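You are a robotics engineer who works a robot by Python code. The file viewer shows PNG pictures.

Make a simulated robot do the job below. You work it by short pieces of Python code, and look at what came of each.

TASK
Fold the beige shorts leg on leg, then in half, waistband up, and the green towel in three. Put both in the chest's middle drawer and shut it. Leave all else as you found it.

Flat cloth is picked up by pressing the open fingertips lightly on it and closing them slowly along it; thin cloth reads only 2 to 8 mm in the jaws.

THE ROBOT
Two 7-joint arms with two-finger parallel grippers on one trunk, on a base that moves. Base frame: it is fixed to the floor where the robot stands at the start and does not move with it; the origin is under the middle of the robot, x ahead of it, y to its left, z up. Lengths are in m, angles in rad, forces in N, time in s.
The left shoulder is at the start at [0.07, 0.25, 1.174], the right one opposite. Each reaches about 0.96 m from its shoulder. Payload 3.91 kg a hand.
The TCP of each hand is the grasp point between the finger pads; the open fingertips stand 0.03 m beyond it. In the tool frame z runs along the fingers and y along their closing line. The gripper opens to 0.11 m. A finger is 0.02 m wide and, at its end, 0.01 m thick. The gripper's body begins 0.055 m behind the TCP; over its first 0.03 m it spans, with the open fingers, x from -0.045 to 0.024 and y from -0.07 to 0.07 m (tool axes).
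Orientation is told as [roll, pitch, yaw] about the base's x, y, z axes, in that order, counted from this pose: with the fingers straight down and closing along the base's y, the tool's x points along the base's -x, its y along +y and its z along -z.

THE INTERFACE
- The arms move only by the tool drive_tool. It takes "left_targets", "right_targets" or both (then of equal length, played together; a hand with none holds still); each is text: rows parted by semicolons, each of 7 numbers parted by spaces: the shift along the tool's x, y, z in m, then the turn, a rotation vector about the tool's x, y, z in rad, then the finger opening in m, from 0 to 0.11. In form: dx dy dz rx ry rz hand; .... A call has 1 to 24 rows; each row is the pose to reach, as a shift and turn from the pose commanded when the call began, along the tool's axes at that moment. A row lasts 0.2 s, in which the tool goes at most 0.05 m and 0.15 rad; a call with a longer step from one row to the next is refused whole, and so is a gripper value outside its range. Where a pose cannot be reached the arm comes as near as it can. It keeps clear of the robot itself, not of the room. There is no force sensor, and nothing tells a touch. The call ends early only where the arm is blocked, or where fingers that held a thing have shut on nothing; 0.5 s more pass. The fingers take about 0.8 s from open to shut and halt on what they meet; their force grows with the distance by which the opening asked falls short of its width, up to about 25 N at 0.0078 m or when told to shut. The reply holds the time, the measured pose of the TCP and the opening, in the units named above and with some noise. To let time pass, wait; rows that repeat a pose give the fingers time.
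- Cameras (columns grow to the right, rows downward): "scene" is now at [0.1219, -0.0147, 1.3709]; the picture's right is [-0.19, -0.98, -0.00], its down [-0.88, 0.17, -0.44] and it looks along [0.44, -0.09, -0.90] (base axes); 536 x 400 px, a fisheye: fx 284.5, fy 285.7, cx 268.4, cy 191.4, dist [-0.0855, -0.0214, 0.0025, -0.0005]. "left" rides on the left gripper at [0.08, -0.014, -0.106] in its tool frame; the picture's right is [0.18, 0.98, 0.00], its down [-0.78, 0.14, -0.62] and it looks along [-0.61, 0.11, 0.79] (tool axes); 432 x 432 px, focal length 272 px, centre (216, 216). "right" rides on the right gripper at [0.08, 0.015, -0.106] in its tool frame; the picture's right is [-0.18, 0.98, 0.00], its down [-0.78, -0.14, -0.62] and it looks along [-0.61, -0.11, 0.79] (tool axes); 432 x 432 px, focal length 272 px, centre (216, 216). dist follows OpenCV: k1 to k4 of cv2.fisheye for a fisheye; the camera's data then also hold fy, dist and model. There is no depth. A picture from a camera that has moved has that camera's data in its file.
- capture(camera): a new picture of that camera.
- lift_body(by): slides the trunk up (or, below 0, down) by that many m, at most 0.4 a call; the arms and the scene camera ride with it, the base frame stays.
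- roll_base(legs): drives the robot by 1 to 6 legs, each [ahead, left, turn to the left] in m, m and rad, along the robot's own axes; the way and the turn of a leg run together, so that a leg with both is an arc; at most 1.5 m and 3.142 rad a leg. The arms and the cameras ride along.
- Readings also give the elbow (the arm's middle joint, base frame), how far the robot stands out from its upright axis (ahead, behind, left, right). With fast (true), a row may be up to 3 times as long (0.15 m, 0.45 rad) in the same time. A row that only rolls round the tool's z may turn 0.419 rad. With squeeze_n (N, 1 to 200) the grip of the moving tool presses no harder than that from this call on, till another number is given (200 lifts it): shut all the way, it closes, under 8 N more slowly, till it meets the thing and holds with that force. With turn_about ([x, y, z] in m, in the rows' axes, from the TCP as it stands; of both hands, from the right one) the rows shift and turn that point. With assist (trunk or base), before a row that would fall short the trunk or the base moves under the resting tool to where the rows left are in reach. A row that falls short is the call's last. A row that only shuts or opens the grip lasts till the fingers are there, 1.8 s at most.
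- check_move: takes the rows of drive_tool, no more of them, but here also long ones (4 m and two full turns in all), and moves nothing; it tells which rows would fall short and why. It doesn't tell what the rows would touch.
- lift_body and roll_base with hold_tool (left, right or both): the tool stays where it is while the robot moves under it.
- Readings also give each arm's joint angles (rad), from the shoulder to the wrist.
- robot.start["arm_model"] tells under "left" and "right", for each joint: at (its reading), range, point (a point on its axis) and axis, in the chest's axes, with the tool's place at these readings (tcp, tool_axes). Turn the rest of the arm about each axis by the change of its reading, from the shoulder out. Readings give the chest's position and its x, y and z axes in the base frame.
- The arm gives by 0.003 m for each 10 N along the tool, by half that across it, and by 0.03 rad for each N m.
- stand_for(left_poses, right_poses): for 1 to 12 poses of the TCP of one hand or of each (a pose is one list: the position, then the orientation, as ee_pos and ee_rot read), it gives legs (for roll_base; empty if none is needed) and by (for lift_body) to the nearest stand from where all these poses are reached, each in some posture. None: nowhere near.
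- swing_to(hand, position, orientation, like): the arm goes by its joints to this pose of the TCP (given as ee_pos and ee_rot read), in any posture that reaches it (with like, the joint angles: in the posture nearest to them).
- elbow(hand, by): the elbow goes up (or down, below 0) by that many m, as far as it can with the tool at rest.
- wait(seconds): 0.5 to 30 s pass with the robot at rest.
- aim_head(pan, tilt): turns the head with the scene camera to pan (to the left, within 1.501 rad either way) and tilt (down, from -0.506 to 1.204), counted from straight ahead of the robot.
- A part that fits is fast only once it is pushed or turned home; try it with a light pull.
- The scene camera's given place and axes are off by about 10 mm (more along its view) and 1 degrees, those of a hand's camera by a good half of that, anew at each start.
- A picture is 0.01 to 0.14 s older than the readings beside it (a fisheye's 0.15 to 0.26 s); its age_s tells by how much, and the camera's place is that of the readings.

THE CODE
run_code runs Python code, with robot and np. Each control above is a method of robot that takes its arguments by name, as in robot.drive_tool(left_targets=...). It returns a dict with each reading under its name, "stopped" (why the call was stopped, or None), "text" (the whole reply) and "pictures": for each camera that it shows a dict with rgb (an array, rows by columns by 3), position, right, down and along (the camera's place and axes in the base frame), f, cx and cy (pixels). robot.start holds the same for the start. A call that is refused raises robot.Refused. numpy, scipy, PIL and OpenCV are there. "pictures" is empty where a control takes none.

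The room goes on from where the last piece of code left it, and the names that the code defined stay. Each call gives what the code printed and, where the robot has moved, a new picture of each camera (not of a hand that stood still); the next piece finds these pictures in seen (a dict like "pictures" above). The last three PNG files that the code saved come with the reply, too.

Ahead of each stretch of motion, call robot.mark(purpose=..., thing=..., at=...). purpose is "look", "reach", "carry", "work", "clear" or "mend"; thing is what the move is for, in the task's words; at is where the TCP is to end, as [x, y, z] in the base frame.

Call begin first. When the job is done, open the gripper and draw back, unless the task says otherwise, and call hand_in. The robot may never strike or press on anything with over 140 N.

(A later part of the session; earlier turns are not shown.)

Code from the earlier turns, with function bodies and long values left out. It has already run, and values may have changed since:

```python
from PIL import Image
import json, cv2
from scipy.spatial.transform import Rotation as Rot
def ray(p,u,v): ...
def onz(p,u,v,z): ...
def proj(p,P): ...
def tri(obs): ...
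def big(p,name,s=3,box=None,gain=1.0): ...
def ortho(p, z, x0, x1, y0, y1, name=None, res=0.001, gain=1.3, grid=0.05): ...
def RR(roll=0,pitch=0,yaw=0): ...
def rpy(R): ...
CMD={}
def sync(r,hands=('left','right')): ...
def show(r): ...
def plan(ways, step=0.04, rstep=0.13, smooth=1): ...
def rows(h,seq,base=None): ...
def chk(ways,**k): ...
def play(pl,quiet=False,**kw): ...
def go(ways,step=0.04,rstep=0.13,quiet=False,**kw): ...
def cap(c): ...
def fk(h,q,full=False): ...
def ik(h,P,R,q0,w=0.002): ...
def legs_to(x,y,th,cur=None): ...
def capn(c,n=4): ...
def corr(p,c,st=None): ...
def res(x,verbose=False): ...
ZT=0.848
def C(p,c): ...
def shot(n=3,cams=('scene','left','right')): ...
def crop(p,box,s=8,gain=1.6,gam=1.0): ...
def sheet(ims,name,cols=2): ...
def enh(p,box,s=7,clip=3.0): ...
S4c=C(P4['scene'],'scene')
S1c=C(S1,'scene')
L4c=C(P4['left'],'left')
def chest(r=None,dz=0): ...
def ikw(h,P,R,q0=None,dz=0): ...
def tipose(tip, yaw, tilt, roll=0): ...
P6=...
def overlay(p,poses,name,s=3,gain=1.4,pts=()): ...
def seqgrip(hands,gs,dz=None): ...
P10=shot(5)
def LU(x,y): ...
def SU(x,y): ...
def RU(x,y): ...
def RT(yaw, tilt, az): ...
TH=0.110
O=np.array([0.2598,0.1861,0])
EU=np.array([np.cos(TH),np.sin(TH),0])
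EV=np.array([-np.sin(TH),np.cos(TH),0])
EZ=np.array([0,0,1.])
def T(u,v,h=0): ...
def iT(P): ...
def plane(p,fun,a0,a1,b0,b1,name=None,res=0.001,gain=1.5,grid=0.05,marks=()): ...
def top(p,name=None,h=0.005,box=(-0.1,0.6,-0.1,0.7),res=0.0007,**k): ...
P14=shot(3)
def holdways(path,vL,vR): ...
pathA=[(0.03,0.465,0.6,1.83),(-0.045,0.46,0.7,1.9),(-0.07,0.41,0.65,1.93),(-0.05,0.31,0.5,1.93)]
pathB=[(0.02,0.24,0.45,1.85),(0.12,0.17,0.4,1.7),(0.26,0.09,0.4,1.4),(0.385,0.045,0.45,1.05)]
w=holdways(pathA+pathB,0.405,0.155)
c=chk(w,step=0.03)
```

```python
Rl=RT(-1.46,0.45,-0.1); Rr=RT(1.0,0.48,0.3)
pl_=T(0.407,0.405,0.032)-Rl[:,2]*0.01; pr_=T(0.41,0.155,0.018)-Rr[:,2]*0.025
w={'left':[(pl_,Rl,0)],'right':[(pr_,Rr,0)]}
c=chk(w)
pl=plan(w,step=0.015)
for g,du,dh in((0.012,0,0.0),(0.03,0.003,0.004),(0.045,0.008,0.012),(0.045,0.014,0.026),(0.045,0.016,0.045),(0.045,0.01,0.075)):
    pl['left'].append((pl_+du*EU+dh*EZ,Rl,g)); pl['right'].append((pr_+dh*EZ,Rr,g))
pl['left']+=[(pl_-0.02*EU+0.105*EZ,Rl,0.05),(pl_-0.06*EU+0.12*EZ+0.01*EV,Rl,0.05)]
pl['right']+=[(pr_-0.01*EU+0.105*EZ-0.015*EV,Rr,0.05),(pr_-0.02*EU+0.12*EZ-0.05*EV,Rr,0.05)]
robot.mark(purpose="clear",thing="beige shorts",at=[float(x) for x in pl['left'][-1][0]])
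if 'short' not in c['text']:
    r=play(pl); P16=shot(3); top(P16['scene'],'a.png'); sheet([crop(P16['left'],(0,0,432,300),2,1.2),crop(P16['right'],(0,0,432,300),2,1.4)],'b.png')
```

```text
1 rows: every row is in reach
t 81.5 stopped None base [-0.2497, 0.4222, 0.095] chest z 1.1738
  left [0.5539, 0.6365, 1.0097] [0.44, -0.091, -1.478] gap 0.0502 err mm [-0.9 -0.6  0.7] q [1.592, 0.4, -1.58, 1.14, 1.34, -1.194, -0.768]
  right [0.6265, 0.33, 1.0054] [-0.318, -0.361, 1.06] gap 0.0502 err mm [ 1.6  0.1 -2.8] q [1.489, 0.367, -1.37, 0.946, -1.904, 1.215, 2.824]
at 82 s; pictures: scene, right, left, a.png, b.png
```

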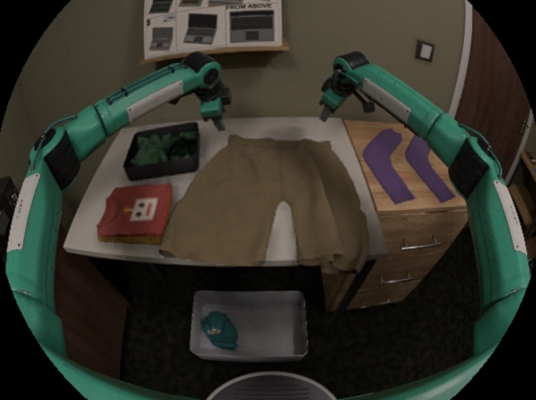

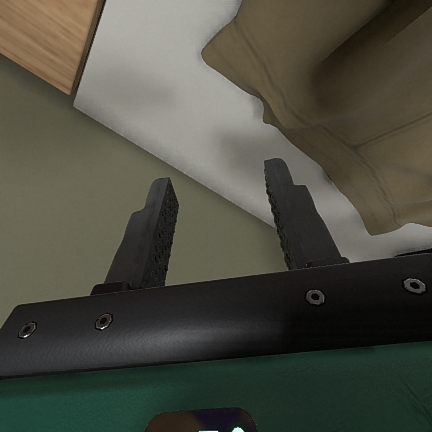

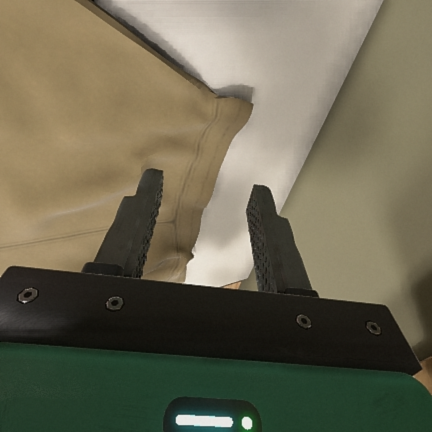

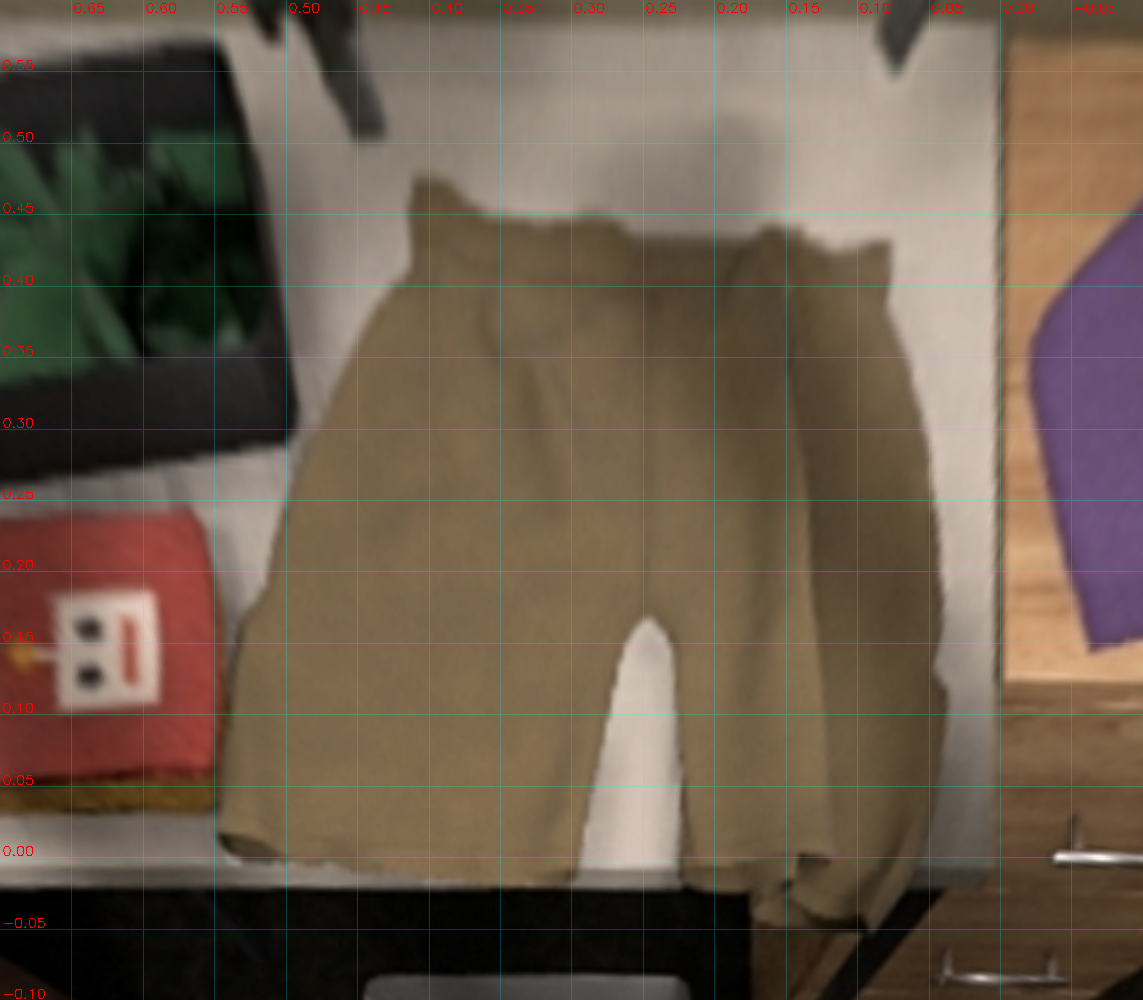

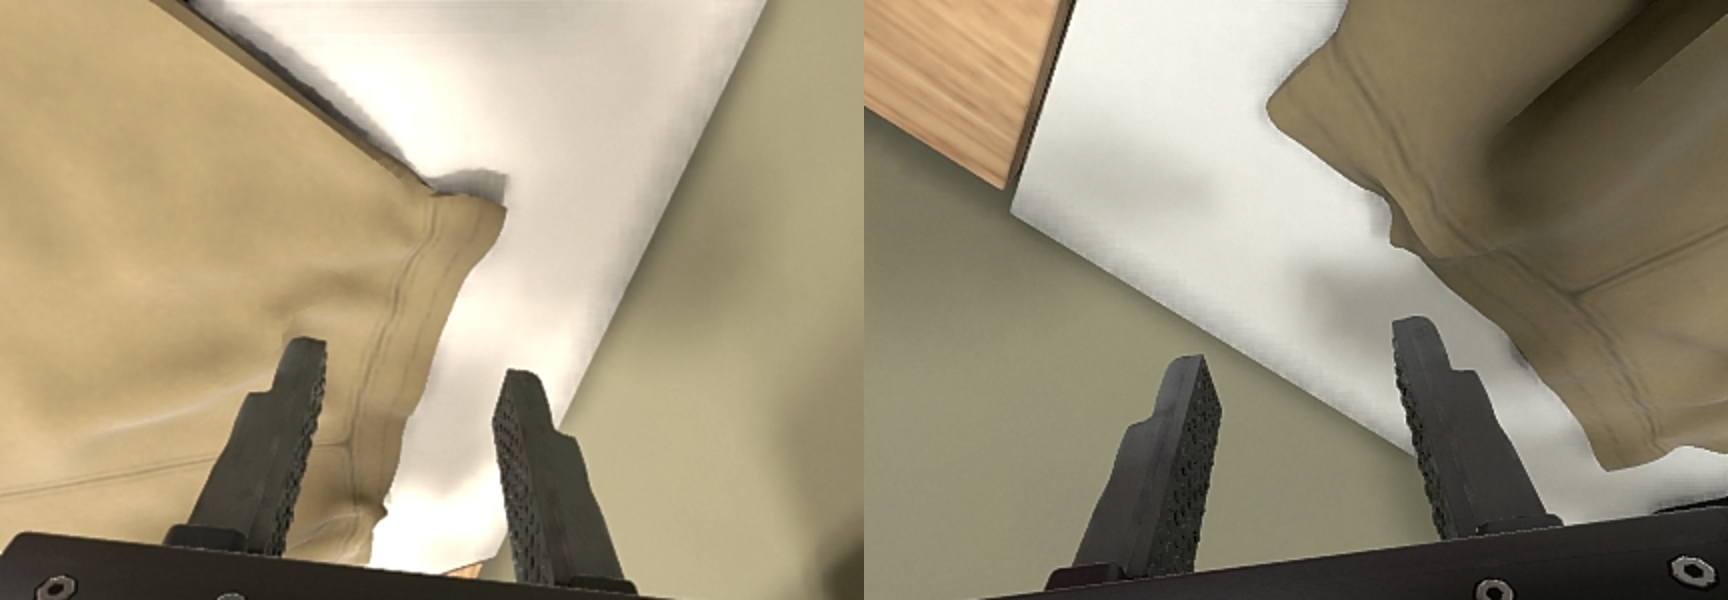

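```python
def uvp(p,u,v,h=0.005): return (p,*proj(p,T(u,v,h)))
X,e=tri([(P16['right'],201.5,53),uvp(P16['scene'],0.432,0.078)]); print('Wr',iT(X),e)
X,e=tri([(P16['left'],253,104),uvp(P16['scene'],0.476,0.410)]); print('Wl',iT(X),e)
Rl=RR(0,-0.9,-0.35)
w={'left':[(T(0.12,0.36,0.17),RT(-0.9,0.65,-0.25),0.06),(T(-0.10,0.19,0.10),Rl,0.06)]}
robot.mark(purpose="reach",thing="beige shorts",at=[float(x) for x in T(-0.04,0.09,0.0)])
c=chk(w)
if 'short' not in c['text']:
    r=go(w,step=0.045)
    r=robot.roll_base(legs=[[0.032,-0.007,0.45]],hold_tool='both'); sync(r); show(r); print(iT([*r['robot x, y, heading'][:2],0]))
    r=robot.aim_head(pan=-0.5,tilt=0.8)
    P17=shot(3); big(P17['left'],'l.png',3,gain=1.2); top(P17['scene'],'a.png')
```

```text
Wr [0.4245 0.0779 0.0082] [array([0.5, 3.7]), array([0.6, 0.5])]
Wl [0.4605 0.4092 0.0132] [array([1.3, 2. ]), array([-0.4,  0.6])]
13 rows: every row is in reach
t 85.0 stopped None base [-0.2497, 0.4222, 0.095] chest z 1.1738
  left [0.14, 0.3642, 0.9472] [0.002, -0.899, -0.347] gap 0.0603 err mm [ 0.5  0.2 -0.8] q [1.161, 0.129, -1.667, 2.316, 0.248, -1.799, 1.534]
  right [0.6263, 0.3292, 1.0052] [-0.316, -0.361, 1.06] gap 0.0502 err mm [ 1.4 -0.7 -3. ] q [1.489, 0.363, -1.37, 0.941, -1.904, 1.213, 2.82]
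t 88.5 stopped None base [-0.2217, 0.4231, 0.43] chest z 1.1728
  left [0.1398, 0.364, 0.9471] [-0.005, -0.899, -0.34] gap 0.0603 err mm [0. 0. 0.] q [1.166, -0.122, -1.716, 2.194, 0.284, -1.641, 1.424]
  right [0.6265, 0.3311, 1.0053] [-0.323, -0.361, 1.066] gap 0.0502 err mm [0. 0. 0.] q [1.267, 0.962, -1.101, 1.466, -2.03, 1.36, 3.018]
[-0.4526  0.2884 -0.848 ]
at 90 s; pictures: scene, left, l.png, a.png
```

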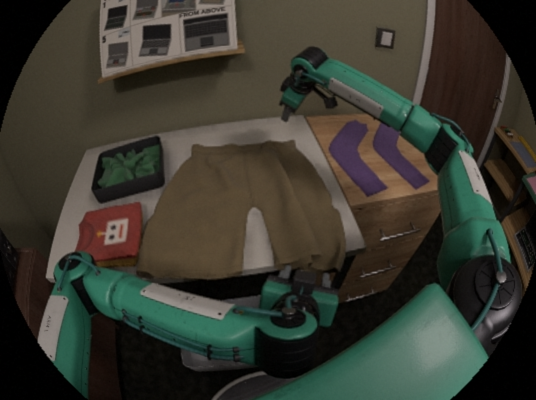

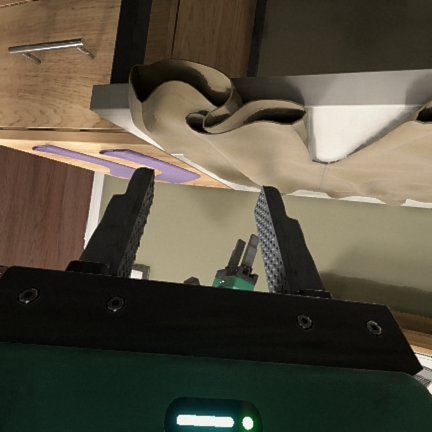

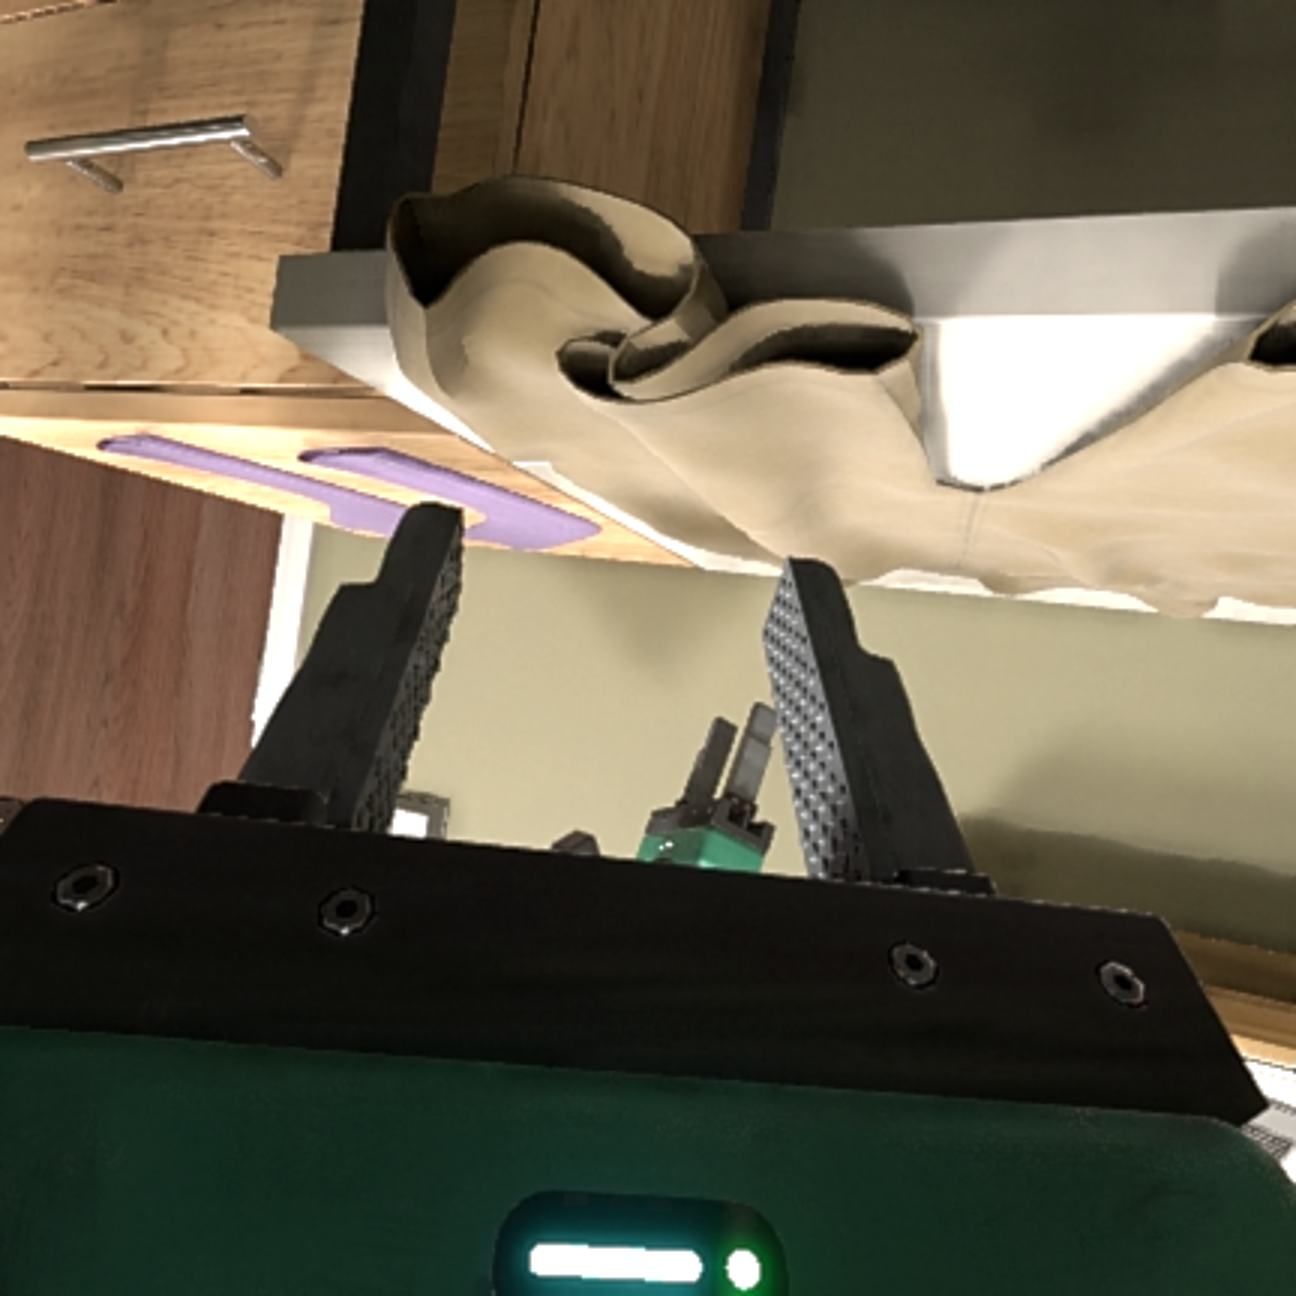

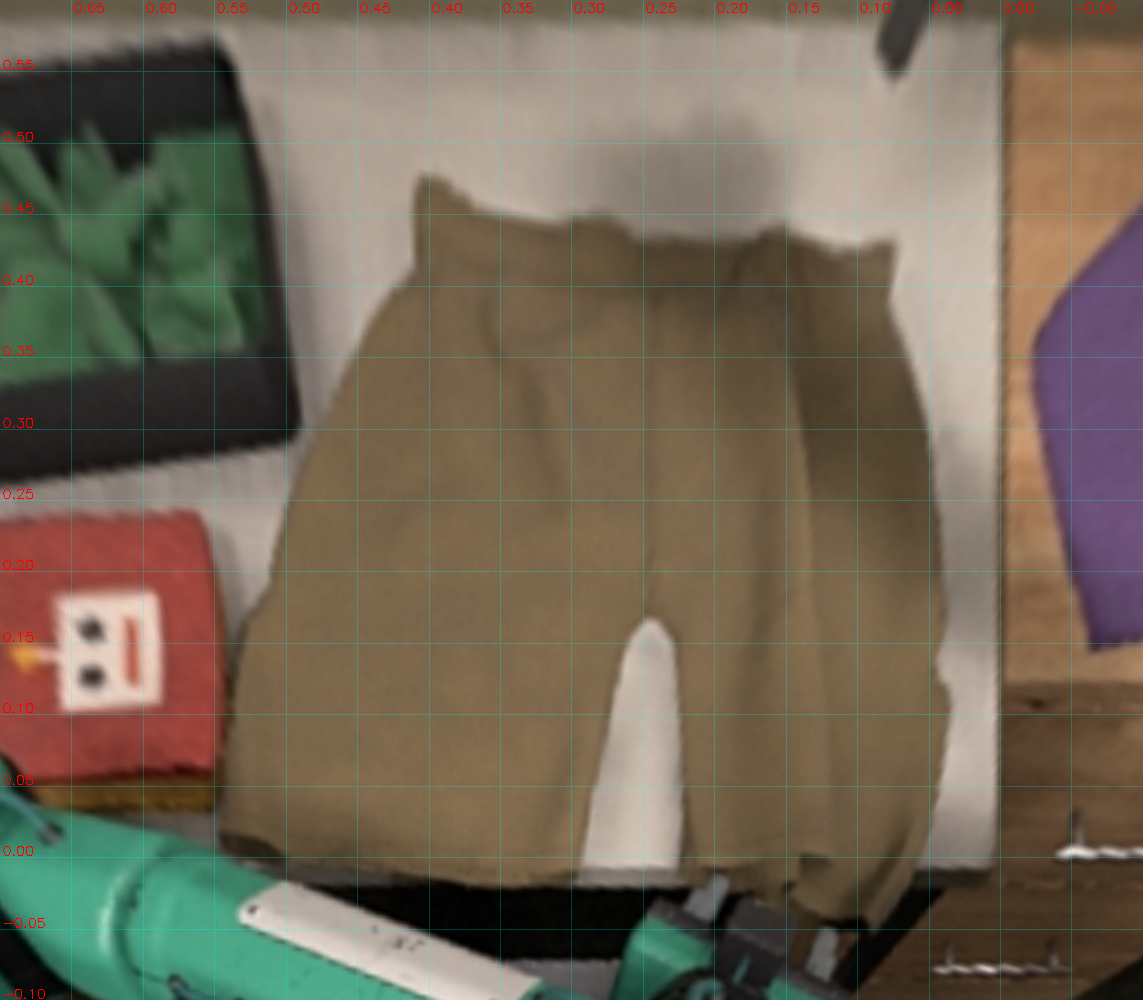

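```python
L17=P17['left']
def onu(p,x,y,u):
    d=ray(p,x,y); o=np.array(p['position']); return iT(o+d*((u-(o-O)@EU)/(d@EU)))
for nm,(x,y),uv in(('seam',(425,305),(-0.043,0.099)),('crease',(402,198),(-0.053,0.094)),('low',(690,240),(-0.047,0.172)),('pleat',(558,353),(0.0,0.122))):
    X,e=tri([(L17,x/3,y/3),uvp(P16['scene'],*uv)]); print(nm,iT(X),e)
print('table corner',iT(onz(L17,271/3,328/3,ZT)),'under',onu(L17,278/3,256/3,0))
for x,y in((425,305),(402,198),(510,178),(520,240),(600,270)): print(x,y,onu(L17,x/3,y/3,-0.035))
def RH(az,down,roll):
    # fingers along azimuth az, pitched down; roll 0 = camera below; roll about the fingers
    return RR(0,-(np.pi/2-down),az)@Rot.from_rotvec([0,0,roll]).as_matrix()
for roll in(1.57,-1.57): print(roll,RH(0,0,roll)[:,0])
def sim(h,poses,q=None):
    c,A=chest()
    for P,R in poses:
        q,e=ikw(h,P,R,q); pts=fk(h,q,True)[2]@A.T+c
        print(h,np.round(q,2),round(e,3),'elbow',np.round(iT(pts[3]),2),'wrist',np.round(iT(pts[5]),2))
    return q
for r0 in(1.4,-1.7):
    print('start roll',r0)
    poses=[(T(-0.10,0.11,0.03),RH(-0.4,0.3,r0*0.6)),(T(-0.04,0.095,0.0),RH(-0.35,0.1,r0))]
    for s in(0.25,0.5,0.75,1): poses.append((T(-0.04+0.06*s,0.31-0.22*np.cos(np.pi*s),0.02*s+0.22*np.sin(np.pi*s)),RH(-0.35+0.3*s,0.15,r0-2.9*s)))
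    sim('left',poses)
    chk({'left':poses})
```

```text
seam [-0.0463  0.101   0.0111] [array([0.3, 0.1]), array([0.1, 0.1])]
crease [-0.0397  0.0836 -0.0225] [array([0.8, 0.3]), array([0.2, 0.2])]
low [-0.0415  0.1702 -0.0055] [array([-0.7, -0.1]), array([-0.2, -0.1])]
pleat [-0.0024  0.1204  0.0069] [array([2.7, 0.6]), array([1. , 0.4])]
table corner [-0.0094  0.0088  0.    ] under [-0.     -0.0029 -0.0307]
425 305 [-0.035   0.0917  0.0056]
402 198 [-0.035   0.0787 -0.0259]
510 178 [-0.035   0.1138 -0.0289]
520 240 [-0.035   0.1196 -0.0115]
600 270 [-0.035   0.1446 -0.0023]
1.57 [-0.      1.     -0.0008]
-1.57 [-0.     -1.     -0.0008]
start roll 1.4
left [ 1.3  -0.39 -2.16  1.93 -0.12 -1.53  1.08] 0.0 elbow [-0.09  0.5   0.22] wrist [-0.26  0.2   0.09]
left [ 1.19 -0.39 -2.22  1.68 -0.38 -1.46  0.59] 0.0 elbow [-0.1   0.5   0.18] wrist [-0.21  0.18  0.02]
left [ 1.17 -0.16 -1.75  2.03 -0.25 -1.51  0.81] 0.0 elbow [-0.1   0.58  0.17] wrist [-0.2   0.23  0.19]
left [ 0.99  0.19 -1.37  2.34 -0.17 -1.45  1.16] 0.0 elbow [-0.17  0.71  0.11] wrist [-0.19  0.37  0.26]
left [ 0.59  0.57 -1.02  2.39 -0.15 -1.04  1.68] 0.0 elbow [-0.34  0.8   0.04] wrist [-0.18  0.51  0.2 ]
left [ 0.04  0.45 -0.63  2.12 -0.21 -0.53  2.09] 0.0 elbow [-0.49  0.71 -0.04] wrist [-0.17  0.56  0.05]
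35 rows: left hand would fall short: row 2, 3, 4, 5, 6, 7, 8, 9, 10, 11 (row 2: the arm would meet the robot's body; short by 0.013 m and 0.122 rad; another posture of the arm reaches the last pose; with assist the robot looks for a place from which the rows are in reach)
start roll -1.7
left [ 0.71 -0.13 -1.81  1.93 -0.46 -1.33  2.28] 0.0 elbow [-0.21  0.56  0.02] wrist [-0.26  0.2   0.09]
left [ 0.47 -0.12 -1.63  1.68 -0.84 -0.98  2.99] 0.0 elbow [-0.28  0.54 -0.03] wrist [-0.21  0.18  0.02]
left [ 0.26 -0.23 -1.25  2.03 -0.57 -1.1   2.99] 0.0 elbow [-0.34  0.48 -0.05] wrist [-0.2   0.23  0.19]
left [-0.02 -0.39 -0.8   2.34 -0.25 -1.14  2.99] 0.002 elbow [-0.41  0.39 -0.04] wrist [-0.19  0.37  0.26]
left [-0.19 -0.39 -0.18  2.35  0.53 -0.98  2.99] 0.054 elbow [-0.47  0.38 -0.04] wrist [-0.19  0.53  0.15]
left [-0.29 -0.39  0.04  1.98  1.19 -0.66  2.99] 0.077 elbow [-0.5   0.38 -0.04] wrist [-0.18  0.55 -0.03]
37 rows: left hand would fall short: row 3, 4, 5, 6, 7, 11, 12, 13, 14, 15, 16, 17 (row 3: the arm would meet the robot's body; short by 0.013 m and 0.122 rad; another posture of the arm reaches the last pose; with assist the robot looks for a place from which the rows are in reach)
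at 90 s; pictures: scene
```

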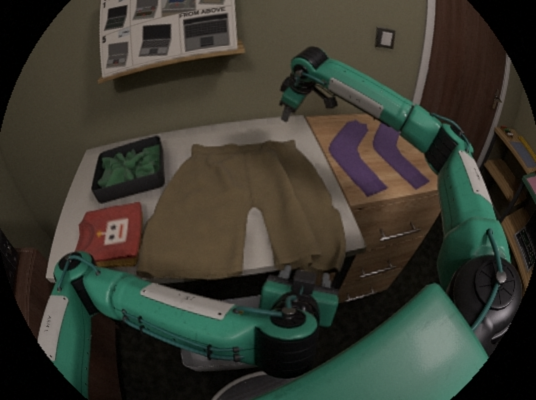

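```python
PWr,RWr=tipose(T(0.404,0.099,-0.001),np.pi+TH,-0.35)
RHr=RR(0,-0.35,-0.08); PHr=T(-0.030,0.094,-0.020)-RHr[:,2]*0.03
w={'left':[(T(-0.085,0.14,0.10),RR(0,-0.6,-0.2),0.06),(PHr+[-0.005,0,0.055],RHr,0.06)],
   'right':[(T(0.385,0.10,0.13),RT(2.2,0.4,0.2),0.047),(PWr+[0,0,0.05],RWr,0.045)]}
robot.mark(purpose="reach",thing="beige shorts",at=[float(x) for x in PWr])
c=chk(w,rstep=0.14)
def foldpath(n=8):
    Lw=[];Rw=[]
    for s in np.linspace(0,1,n+1)[1:]:
        a=np.pi*s
        Rr=RR(0,0.35+0.12*s,np.pi+TH+0.1*s)
        tr=T(0.405+0.025*s,0.247-0.148*np.cos(a)+0.005*s,0.135*np.sin(a)**0.8+0.022*s) if s<1 else T(0.43,0.40,0.022)
        Rl=Rot.from_rotvec(-EU*0.5*s**2).as_matrix()@RR(0,-0.35,-0.08+0.15*s)
        tl=T(-0.03+0.05*s,0.305-0.211*np.cos(a),-0.02+0.045*s+0.25*max(0,np.sin(a))**0.8)
        Lw.append((tl-Rl[:,2]*0.03,Rl)); Rw.append((tr-Rr[:,2]*0.03,Rr))
    return Lw,Rw
Lw,Rw=foldpath()
c2=chk({'left':w['left']+[(PHr,RHr)]+Lw,'right':w['right']+[(PWr,RWr)]+Rw})
if 'short' not in c['text']:
    r=go(w,rstep=0.14); P18=shot(2)
    overlay(P18['left'],[(PHr,RHr,0.06)],'l.png',s=2,gain=1.2); overlay(P18['right'],[(PWr,RWr,0.045)],'r.png',s=2)
```

```text
17 rows: left hand would fall short: row 16, 17 (row 16: joint 2 at its end (1 is at the shoulder); short by 0.008 m and 0.035 rad; no clear posture reaches the last pose from here; it does with the base -0.1 m ahead and 0.0 to the left; it does with the tool turned by [-0.244, 0.017, -0.087] rad about the base axes; with assist the robot looks for a place from which the rows are in reach)
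38 rows: left hand would fall short: row 11, 12, 13, 14 (row 11: the arm would meet the robot's body; short by 0.012 m and 0.052 rad; another posture of the arm reaches the last pose; with assist the robot looks for a place from which the rows are in reach)
at 90 s; pictures: scene
```

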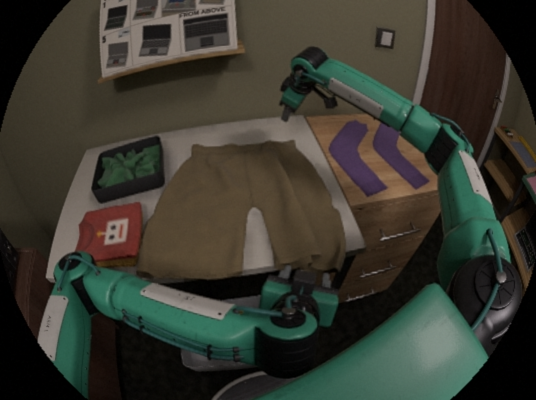

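```python
for yaw,tl,ro in((-0.35,0.5,0),(-0.4,0.55,0),(-0.35,0.5,-0.1),(-0.45,0.6,-0.05)):
    RHr=RR(ro,-tl,yaw); PHr=T(-0.033,0.094,-0.019)-RHr[:,2]*0.03
    print(yaw,tl,ro,RHr[:,2],end=' ')
    chk({'left':[(T(-0.085,0.15,0.10),RR(0,-0.7,-0.35),0.06),(PHr+[-0.005,0.003,0.05],RHr,0.056),(PHr,RHr),(PHr+[0,0.01,0.06],RHr)]},step=0.02)
```

```text
-0.35 0.5 0 [ 0.4504 -0.1644 -0.8776] 12 rows: every row is in reach
-0.4 0.55 0 [ 0.4814 -0.2035 -0.8525] 12 rows: every row is in reach
-0.35 0.5 -0.1 [ 0.4139 -0.2574 -0.8732] 12 rows: every row is in reach
-0.45 0.6 -0.05 [ 0.4861 -0.2903 -0.8243] 12 rows: every row is in reach
at 90 s; pictures: scene
```

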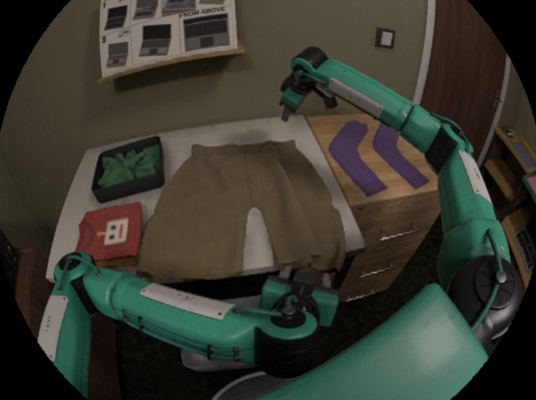

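```python
RHr=RR(0,-0.5,-0.35); PHr=T(-0.032,0.094,-0.019)-RHr[:,2]*0.03
w={'left':[(T(-0.085,0.15,0.10),RR(0,-0.7,-0.35),0.06),(PHr+[-0.005,0.003,0.05],RHr,0.056)],
   'right':[(T(0.385,0.10,0.13),RT(2.4,0.4,0.2),0.047),(PWr+[0,0,0.05],RWr,0.045)]}
c=chk(w,rstep=0.14)
if 'short' not in c['text']:
    r=go(w,rstep=0.14); P18=shot(2)
    overlay(P18['left'],[(PHr,RHr,0.056)],'l.png',s=3,gain=1.2); overlay(P18['right'],[(PWr,RWr,0.045)],'r.png',s=3)
```

```text
17 rows: every row is in reach
t 94.3 stopped None base [-0.2217, 0.4231, 0.43] chest z 1.1723
  left [0.1996, 0.2837, 0.9056] [0.002, -0.501, -0.349] gap 0.0571 err mm [ 0.4 -0.3  0.3] q [1.121, -0.344, -1.59, 1.723, 0.691, -1.588, 1.196]
  right [0.6477, 0.3282, 0.9298] [-0.005, 0.349, -3.032] gap 0.047 err mm [-1.4 -0.5  1.4] q [1.351, 0.885, -1.365, 1.269, -1.943, 1.292, 0.728]
at 94 s; pictures: scene, right, left, l.png, r.png
```

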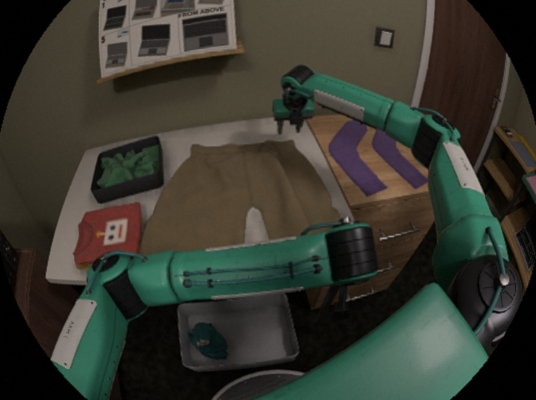

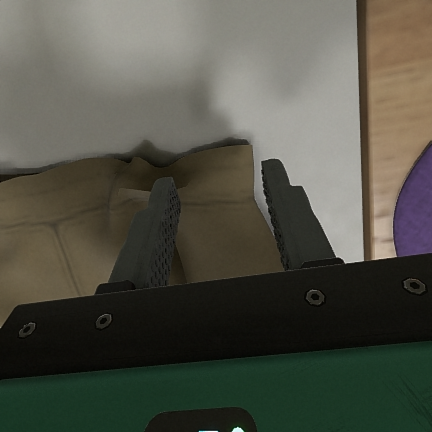

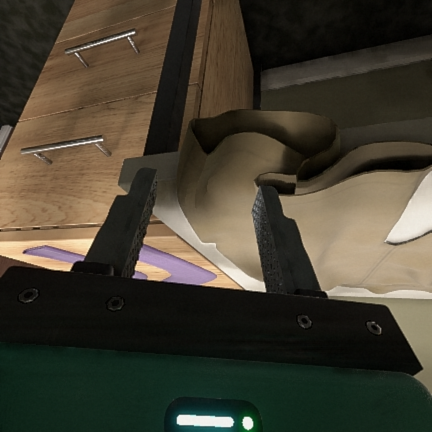

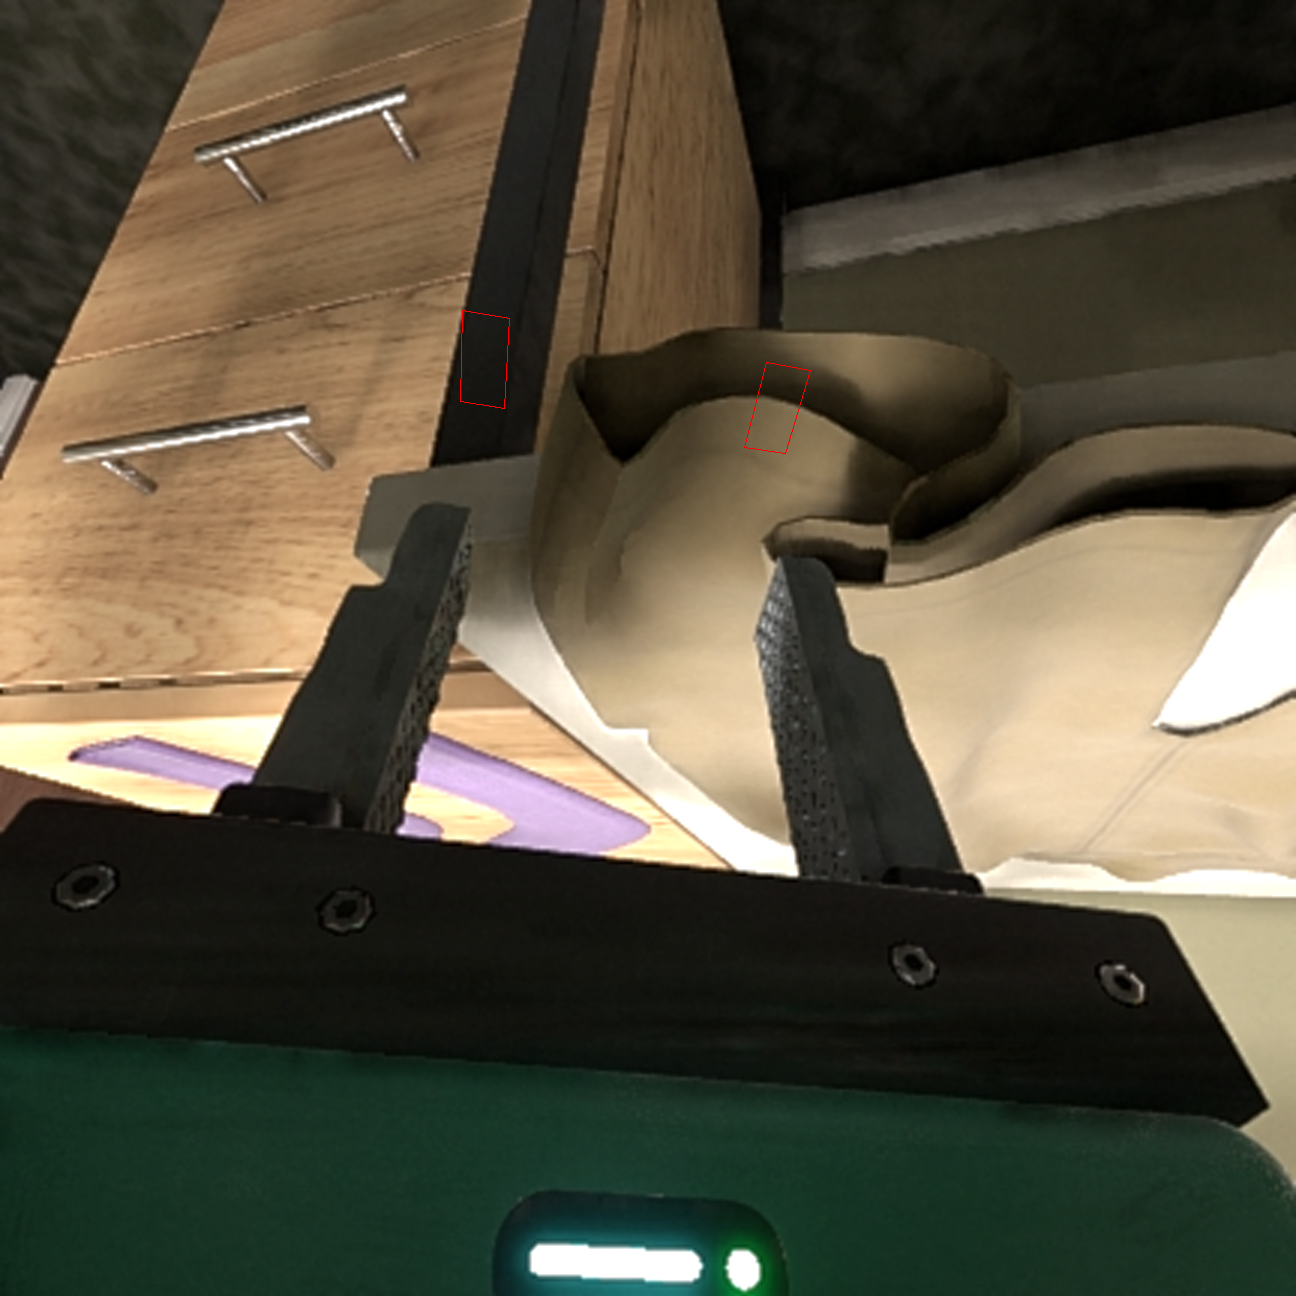

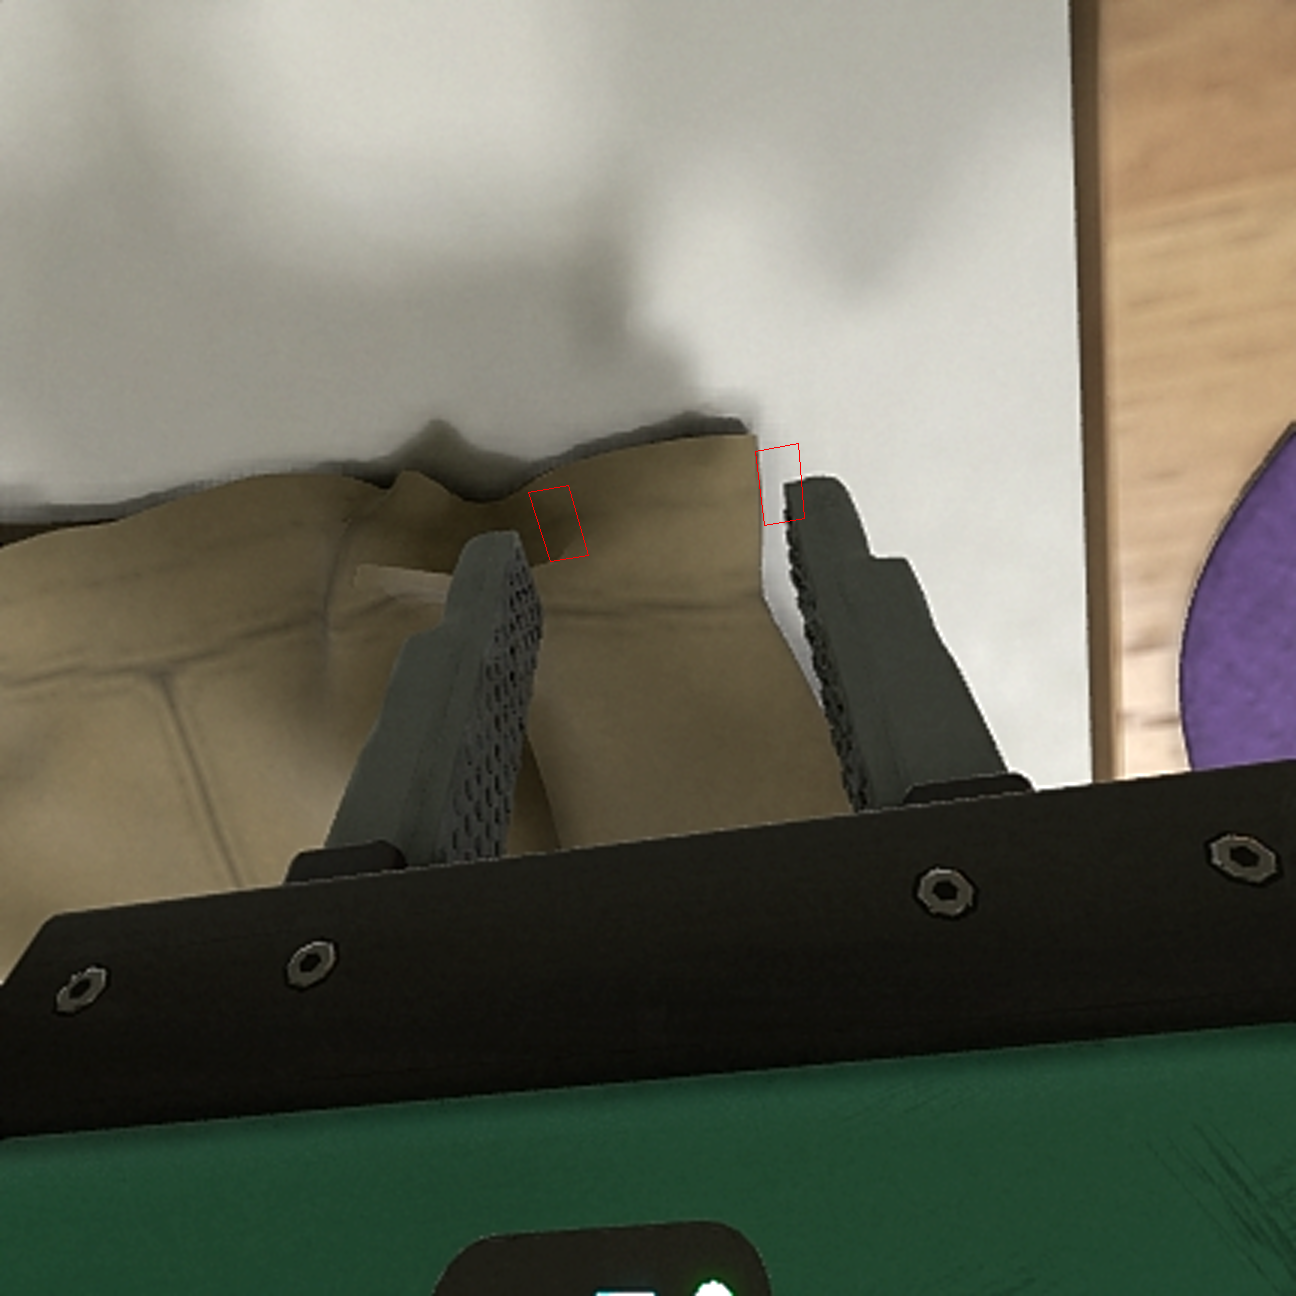

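```python
L18=P18['left']
for nm,a,b in(('seam',(425,305),(622,463)),('crease',(402,198),(580,356)),('corner',(271,328),(356,553)),('under',(278,256),(372,478)),('pleat',(558,353),(763,543)),('valley',(520,240),(760,396))):
    X,e=tri([(L17,a[0]/3,a[1]/3),(L18,b[0]/3,b[1]/3)]); print(nm,iT(X),e)
print(iT(onz(P18['right'],756/3,435/3,ZT+0.008)),iT(onz(P18['right'],762/3,597/3,ZT+0.006)),iT(onz(P18['right'],165/3,675/3,ZT+0.008)))
```

```text
seam [-0.0418  0.0974  0.0091] [array([0.3, 0.3]), array([-0.3, -0.4])]
crease [-0.0413  0.0844 -0.0215] [array([0.3, 0.3]), array([-0.3, -0.4])]
corner [-0.0036  0.0032 -0.0022] [array([0.4, 0.3]), array([-0.4, -0.4])]
under [-0.0026  0.0008 -0.0287] [array([0.6, 0.4]), array([-0.6, -0.5])]
pleat [-0.0036  0.1184  0.0071] [array([0.2, 0.3]), array([-0.2, -0.4])]
valley [-0.0375  0.1228 -0.0082] [array([1.5, 2.2]), array([-1.8, -2.7])]
[0.4262 0.0759 0.008 ] [0.3874 0.0799 0.006 ] [0.3927 0.2386 0.008 ]
at 94 s; pictures: none, as the robot has not moved
```

```python
PHr=T(-0.029,0.095,-0.017)-RHr[:,2]*0.03
PWr,RWr=tipose(T(0.401,0.098,-0.002),np.pi+TH,-0.35)
pl=plan({'left':[(PHr+[0,0,0.012],RHr,0.056),(PHr,RHr,0.056)],'right':[(PWr+[0,0,0.012],RWr,0.046),(PWr,RWr,0.046)]},step=[0.02,0.006])
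r=play(pl)
P19=shot(1,('left','right'))
sheet([crop(P19['left'],(60,60,372,300),3,1.3),crop(P19['right'],(60,60,372,300),3,1.6)],'a.png')
```

```text
t 95.9 stopped None base [-0.2217, 0.4231, 0.43] chest z 1.1734
  left [0.2057, 0.2816, 0.8588] [0.003, -0.501, -0.349] gap 0.0568 err mm [-1.3 -0.7  1.5] q [1.073, -0.332, -1.665, 1.658, 0.639, -1.497, 1.192]
  right [0.6439, 0.3276, 0.8806] [-0.002, 0.347, -3.03] gap 0.0461 err mm [-2.4  0.2  3.2] q [1.279, 0.873, -1.381, 1.244, -1.97, 1.213, 0.738]
at 96 s; pictures: scene, right, left, a.png
```

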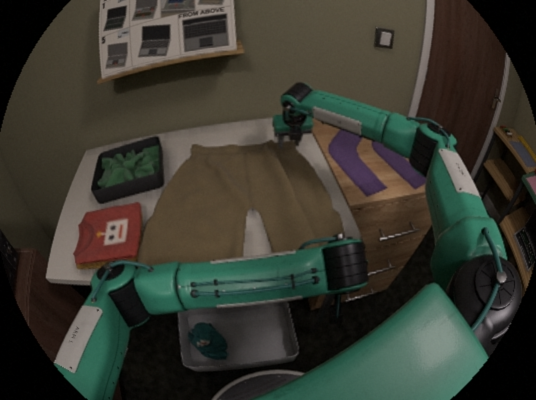

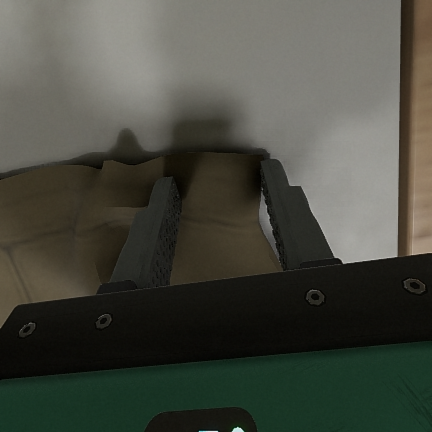

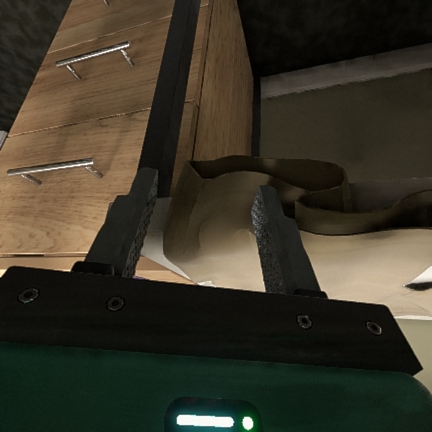

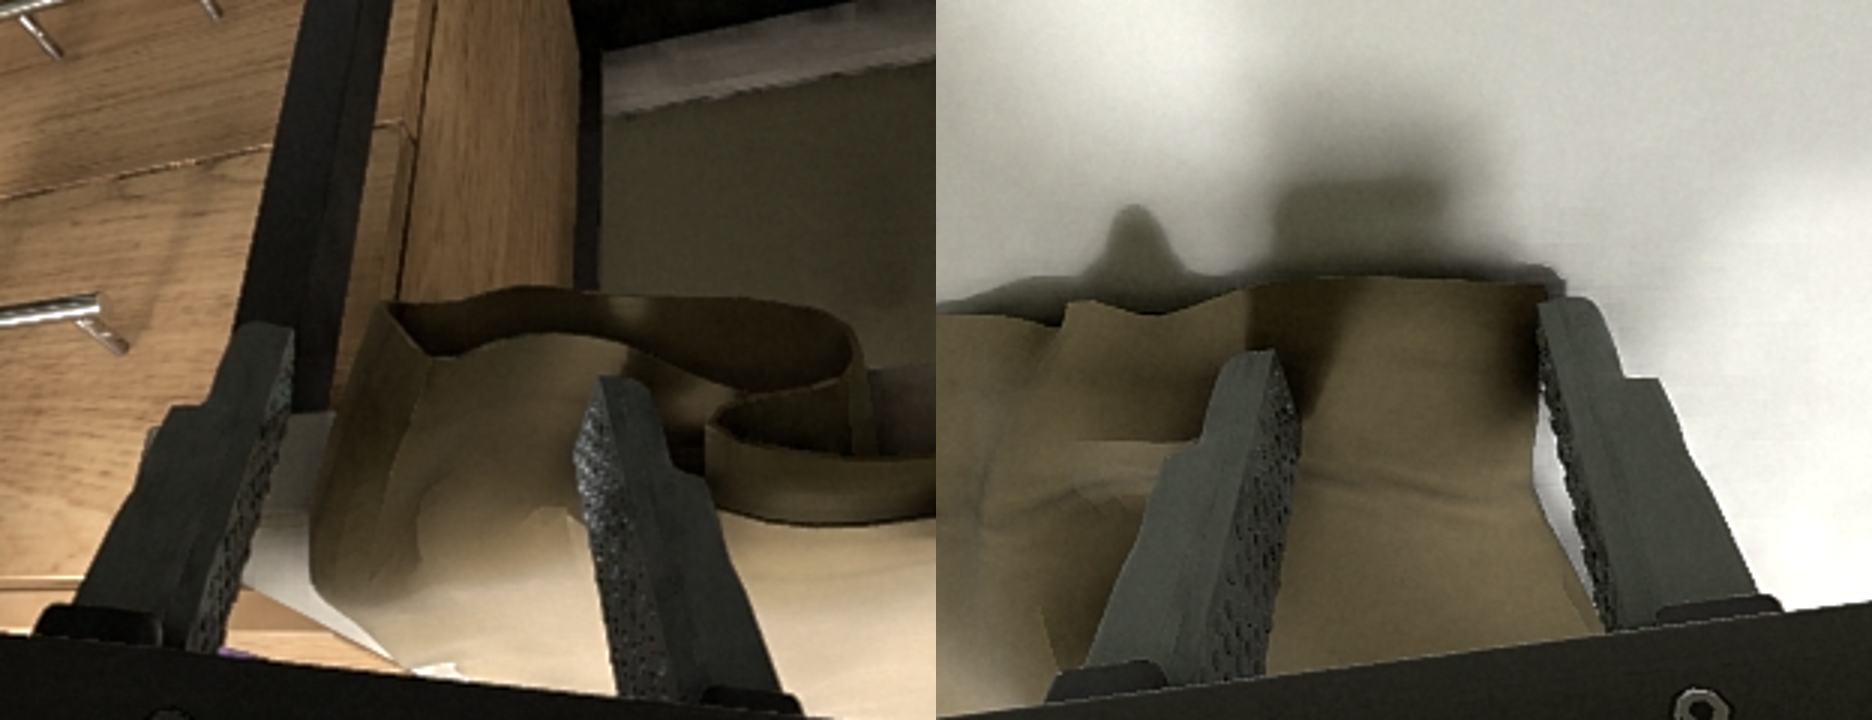

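```python
n=8
pl={'left':[(PHr+[-0.001,0,-0.009*min(1,(i+1)/3)],RHr,max(0,0.056*(1-(i+1)/7))) for i in range(n+1)],
    'right':[(PWr+[0,0,0.0005],RWr,max(0,0.046*(1-(i+1)/7))) for i in range(n+1)]}
r=play(pl)
P19=shot(1,('left','right'))
sheet([crop(P19['left'],(60,60,372,300),3,1.5),crop(P19['right'],(60,60,372,300),3,1.8)],'a.png')
```

```text
t 103.5 stopped None base [-0.2217, 0.4231, 0.43] chest z 1.1735
  left [0.2064, 0.2821, 0.8489] [0.002, -0.499, -0.351] gap 0.0029 err mm [ 0.4 -0.2  0.6] q [1.061, -0.328, -1.679, 1.649, 0.627, -1.482, 1.19]
  right [0.6445, 0.3283, 0.8805] [-0.004, 0.347, -3.032] gap 0.009 err mm [-1.8  0.9  2.6] q [1.279, 0.873, -1.379, 1.246, -1.97, 1.213, 0.742]
at 104 s; pictures: scene, right, left, a.png
```

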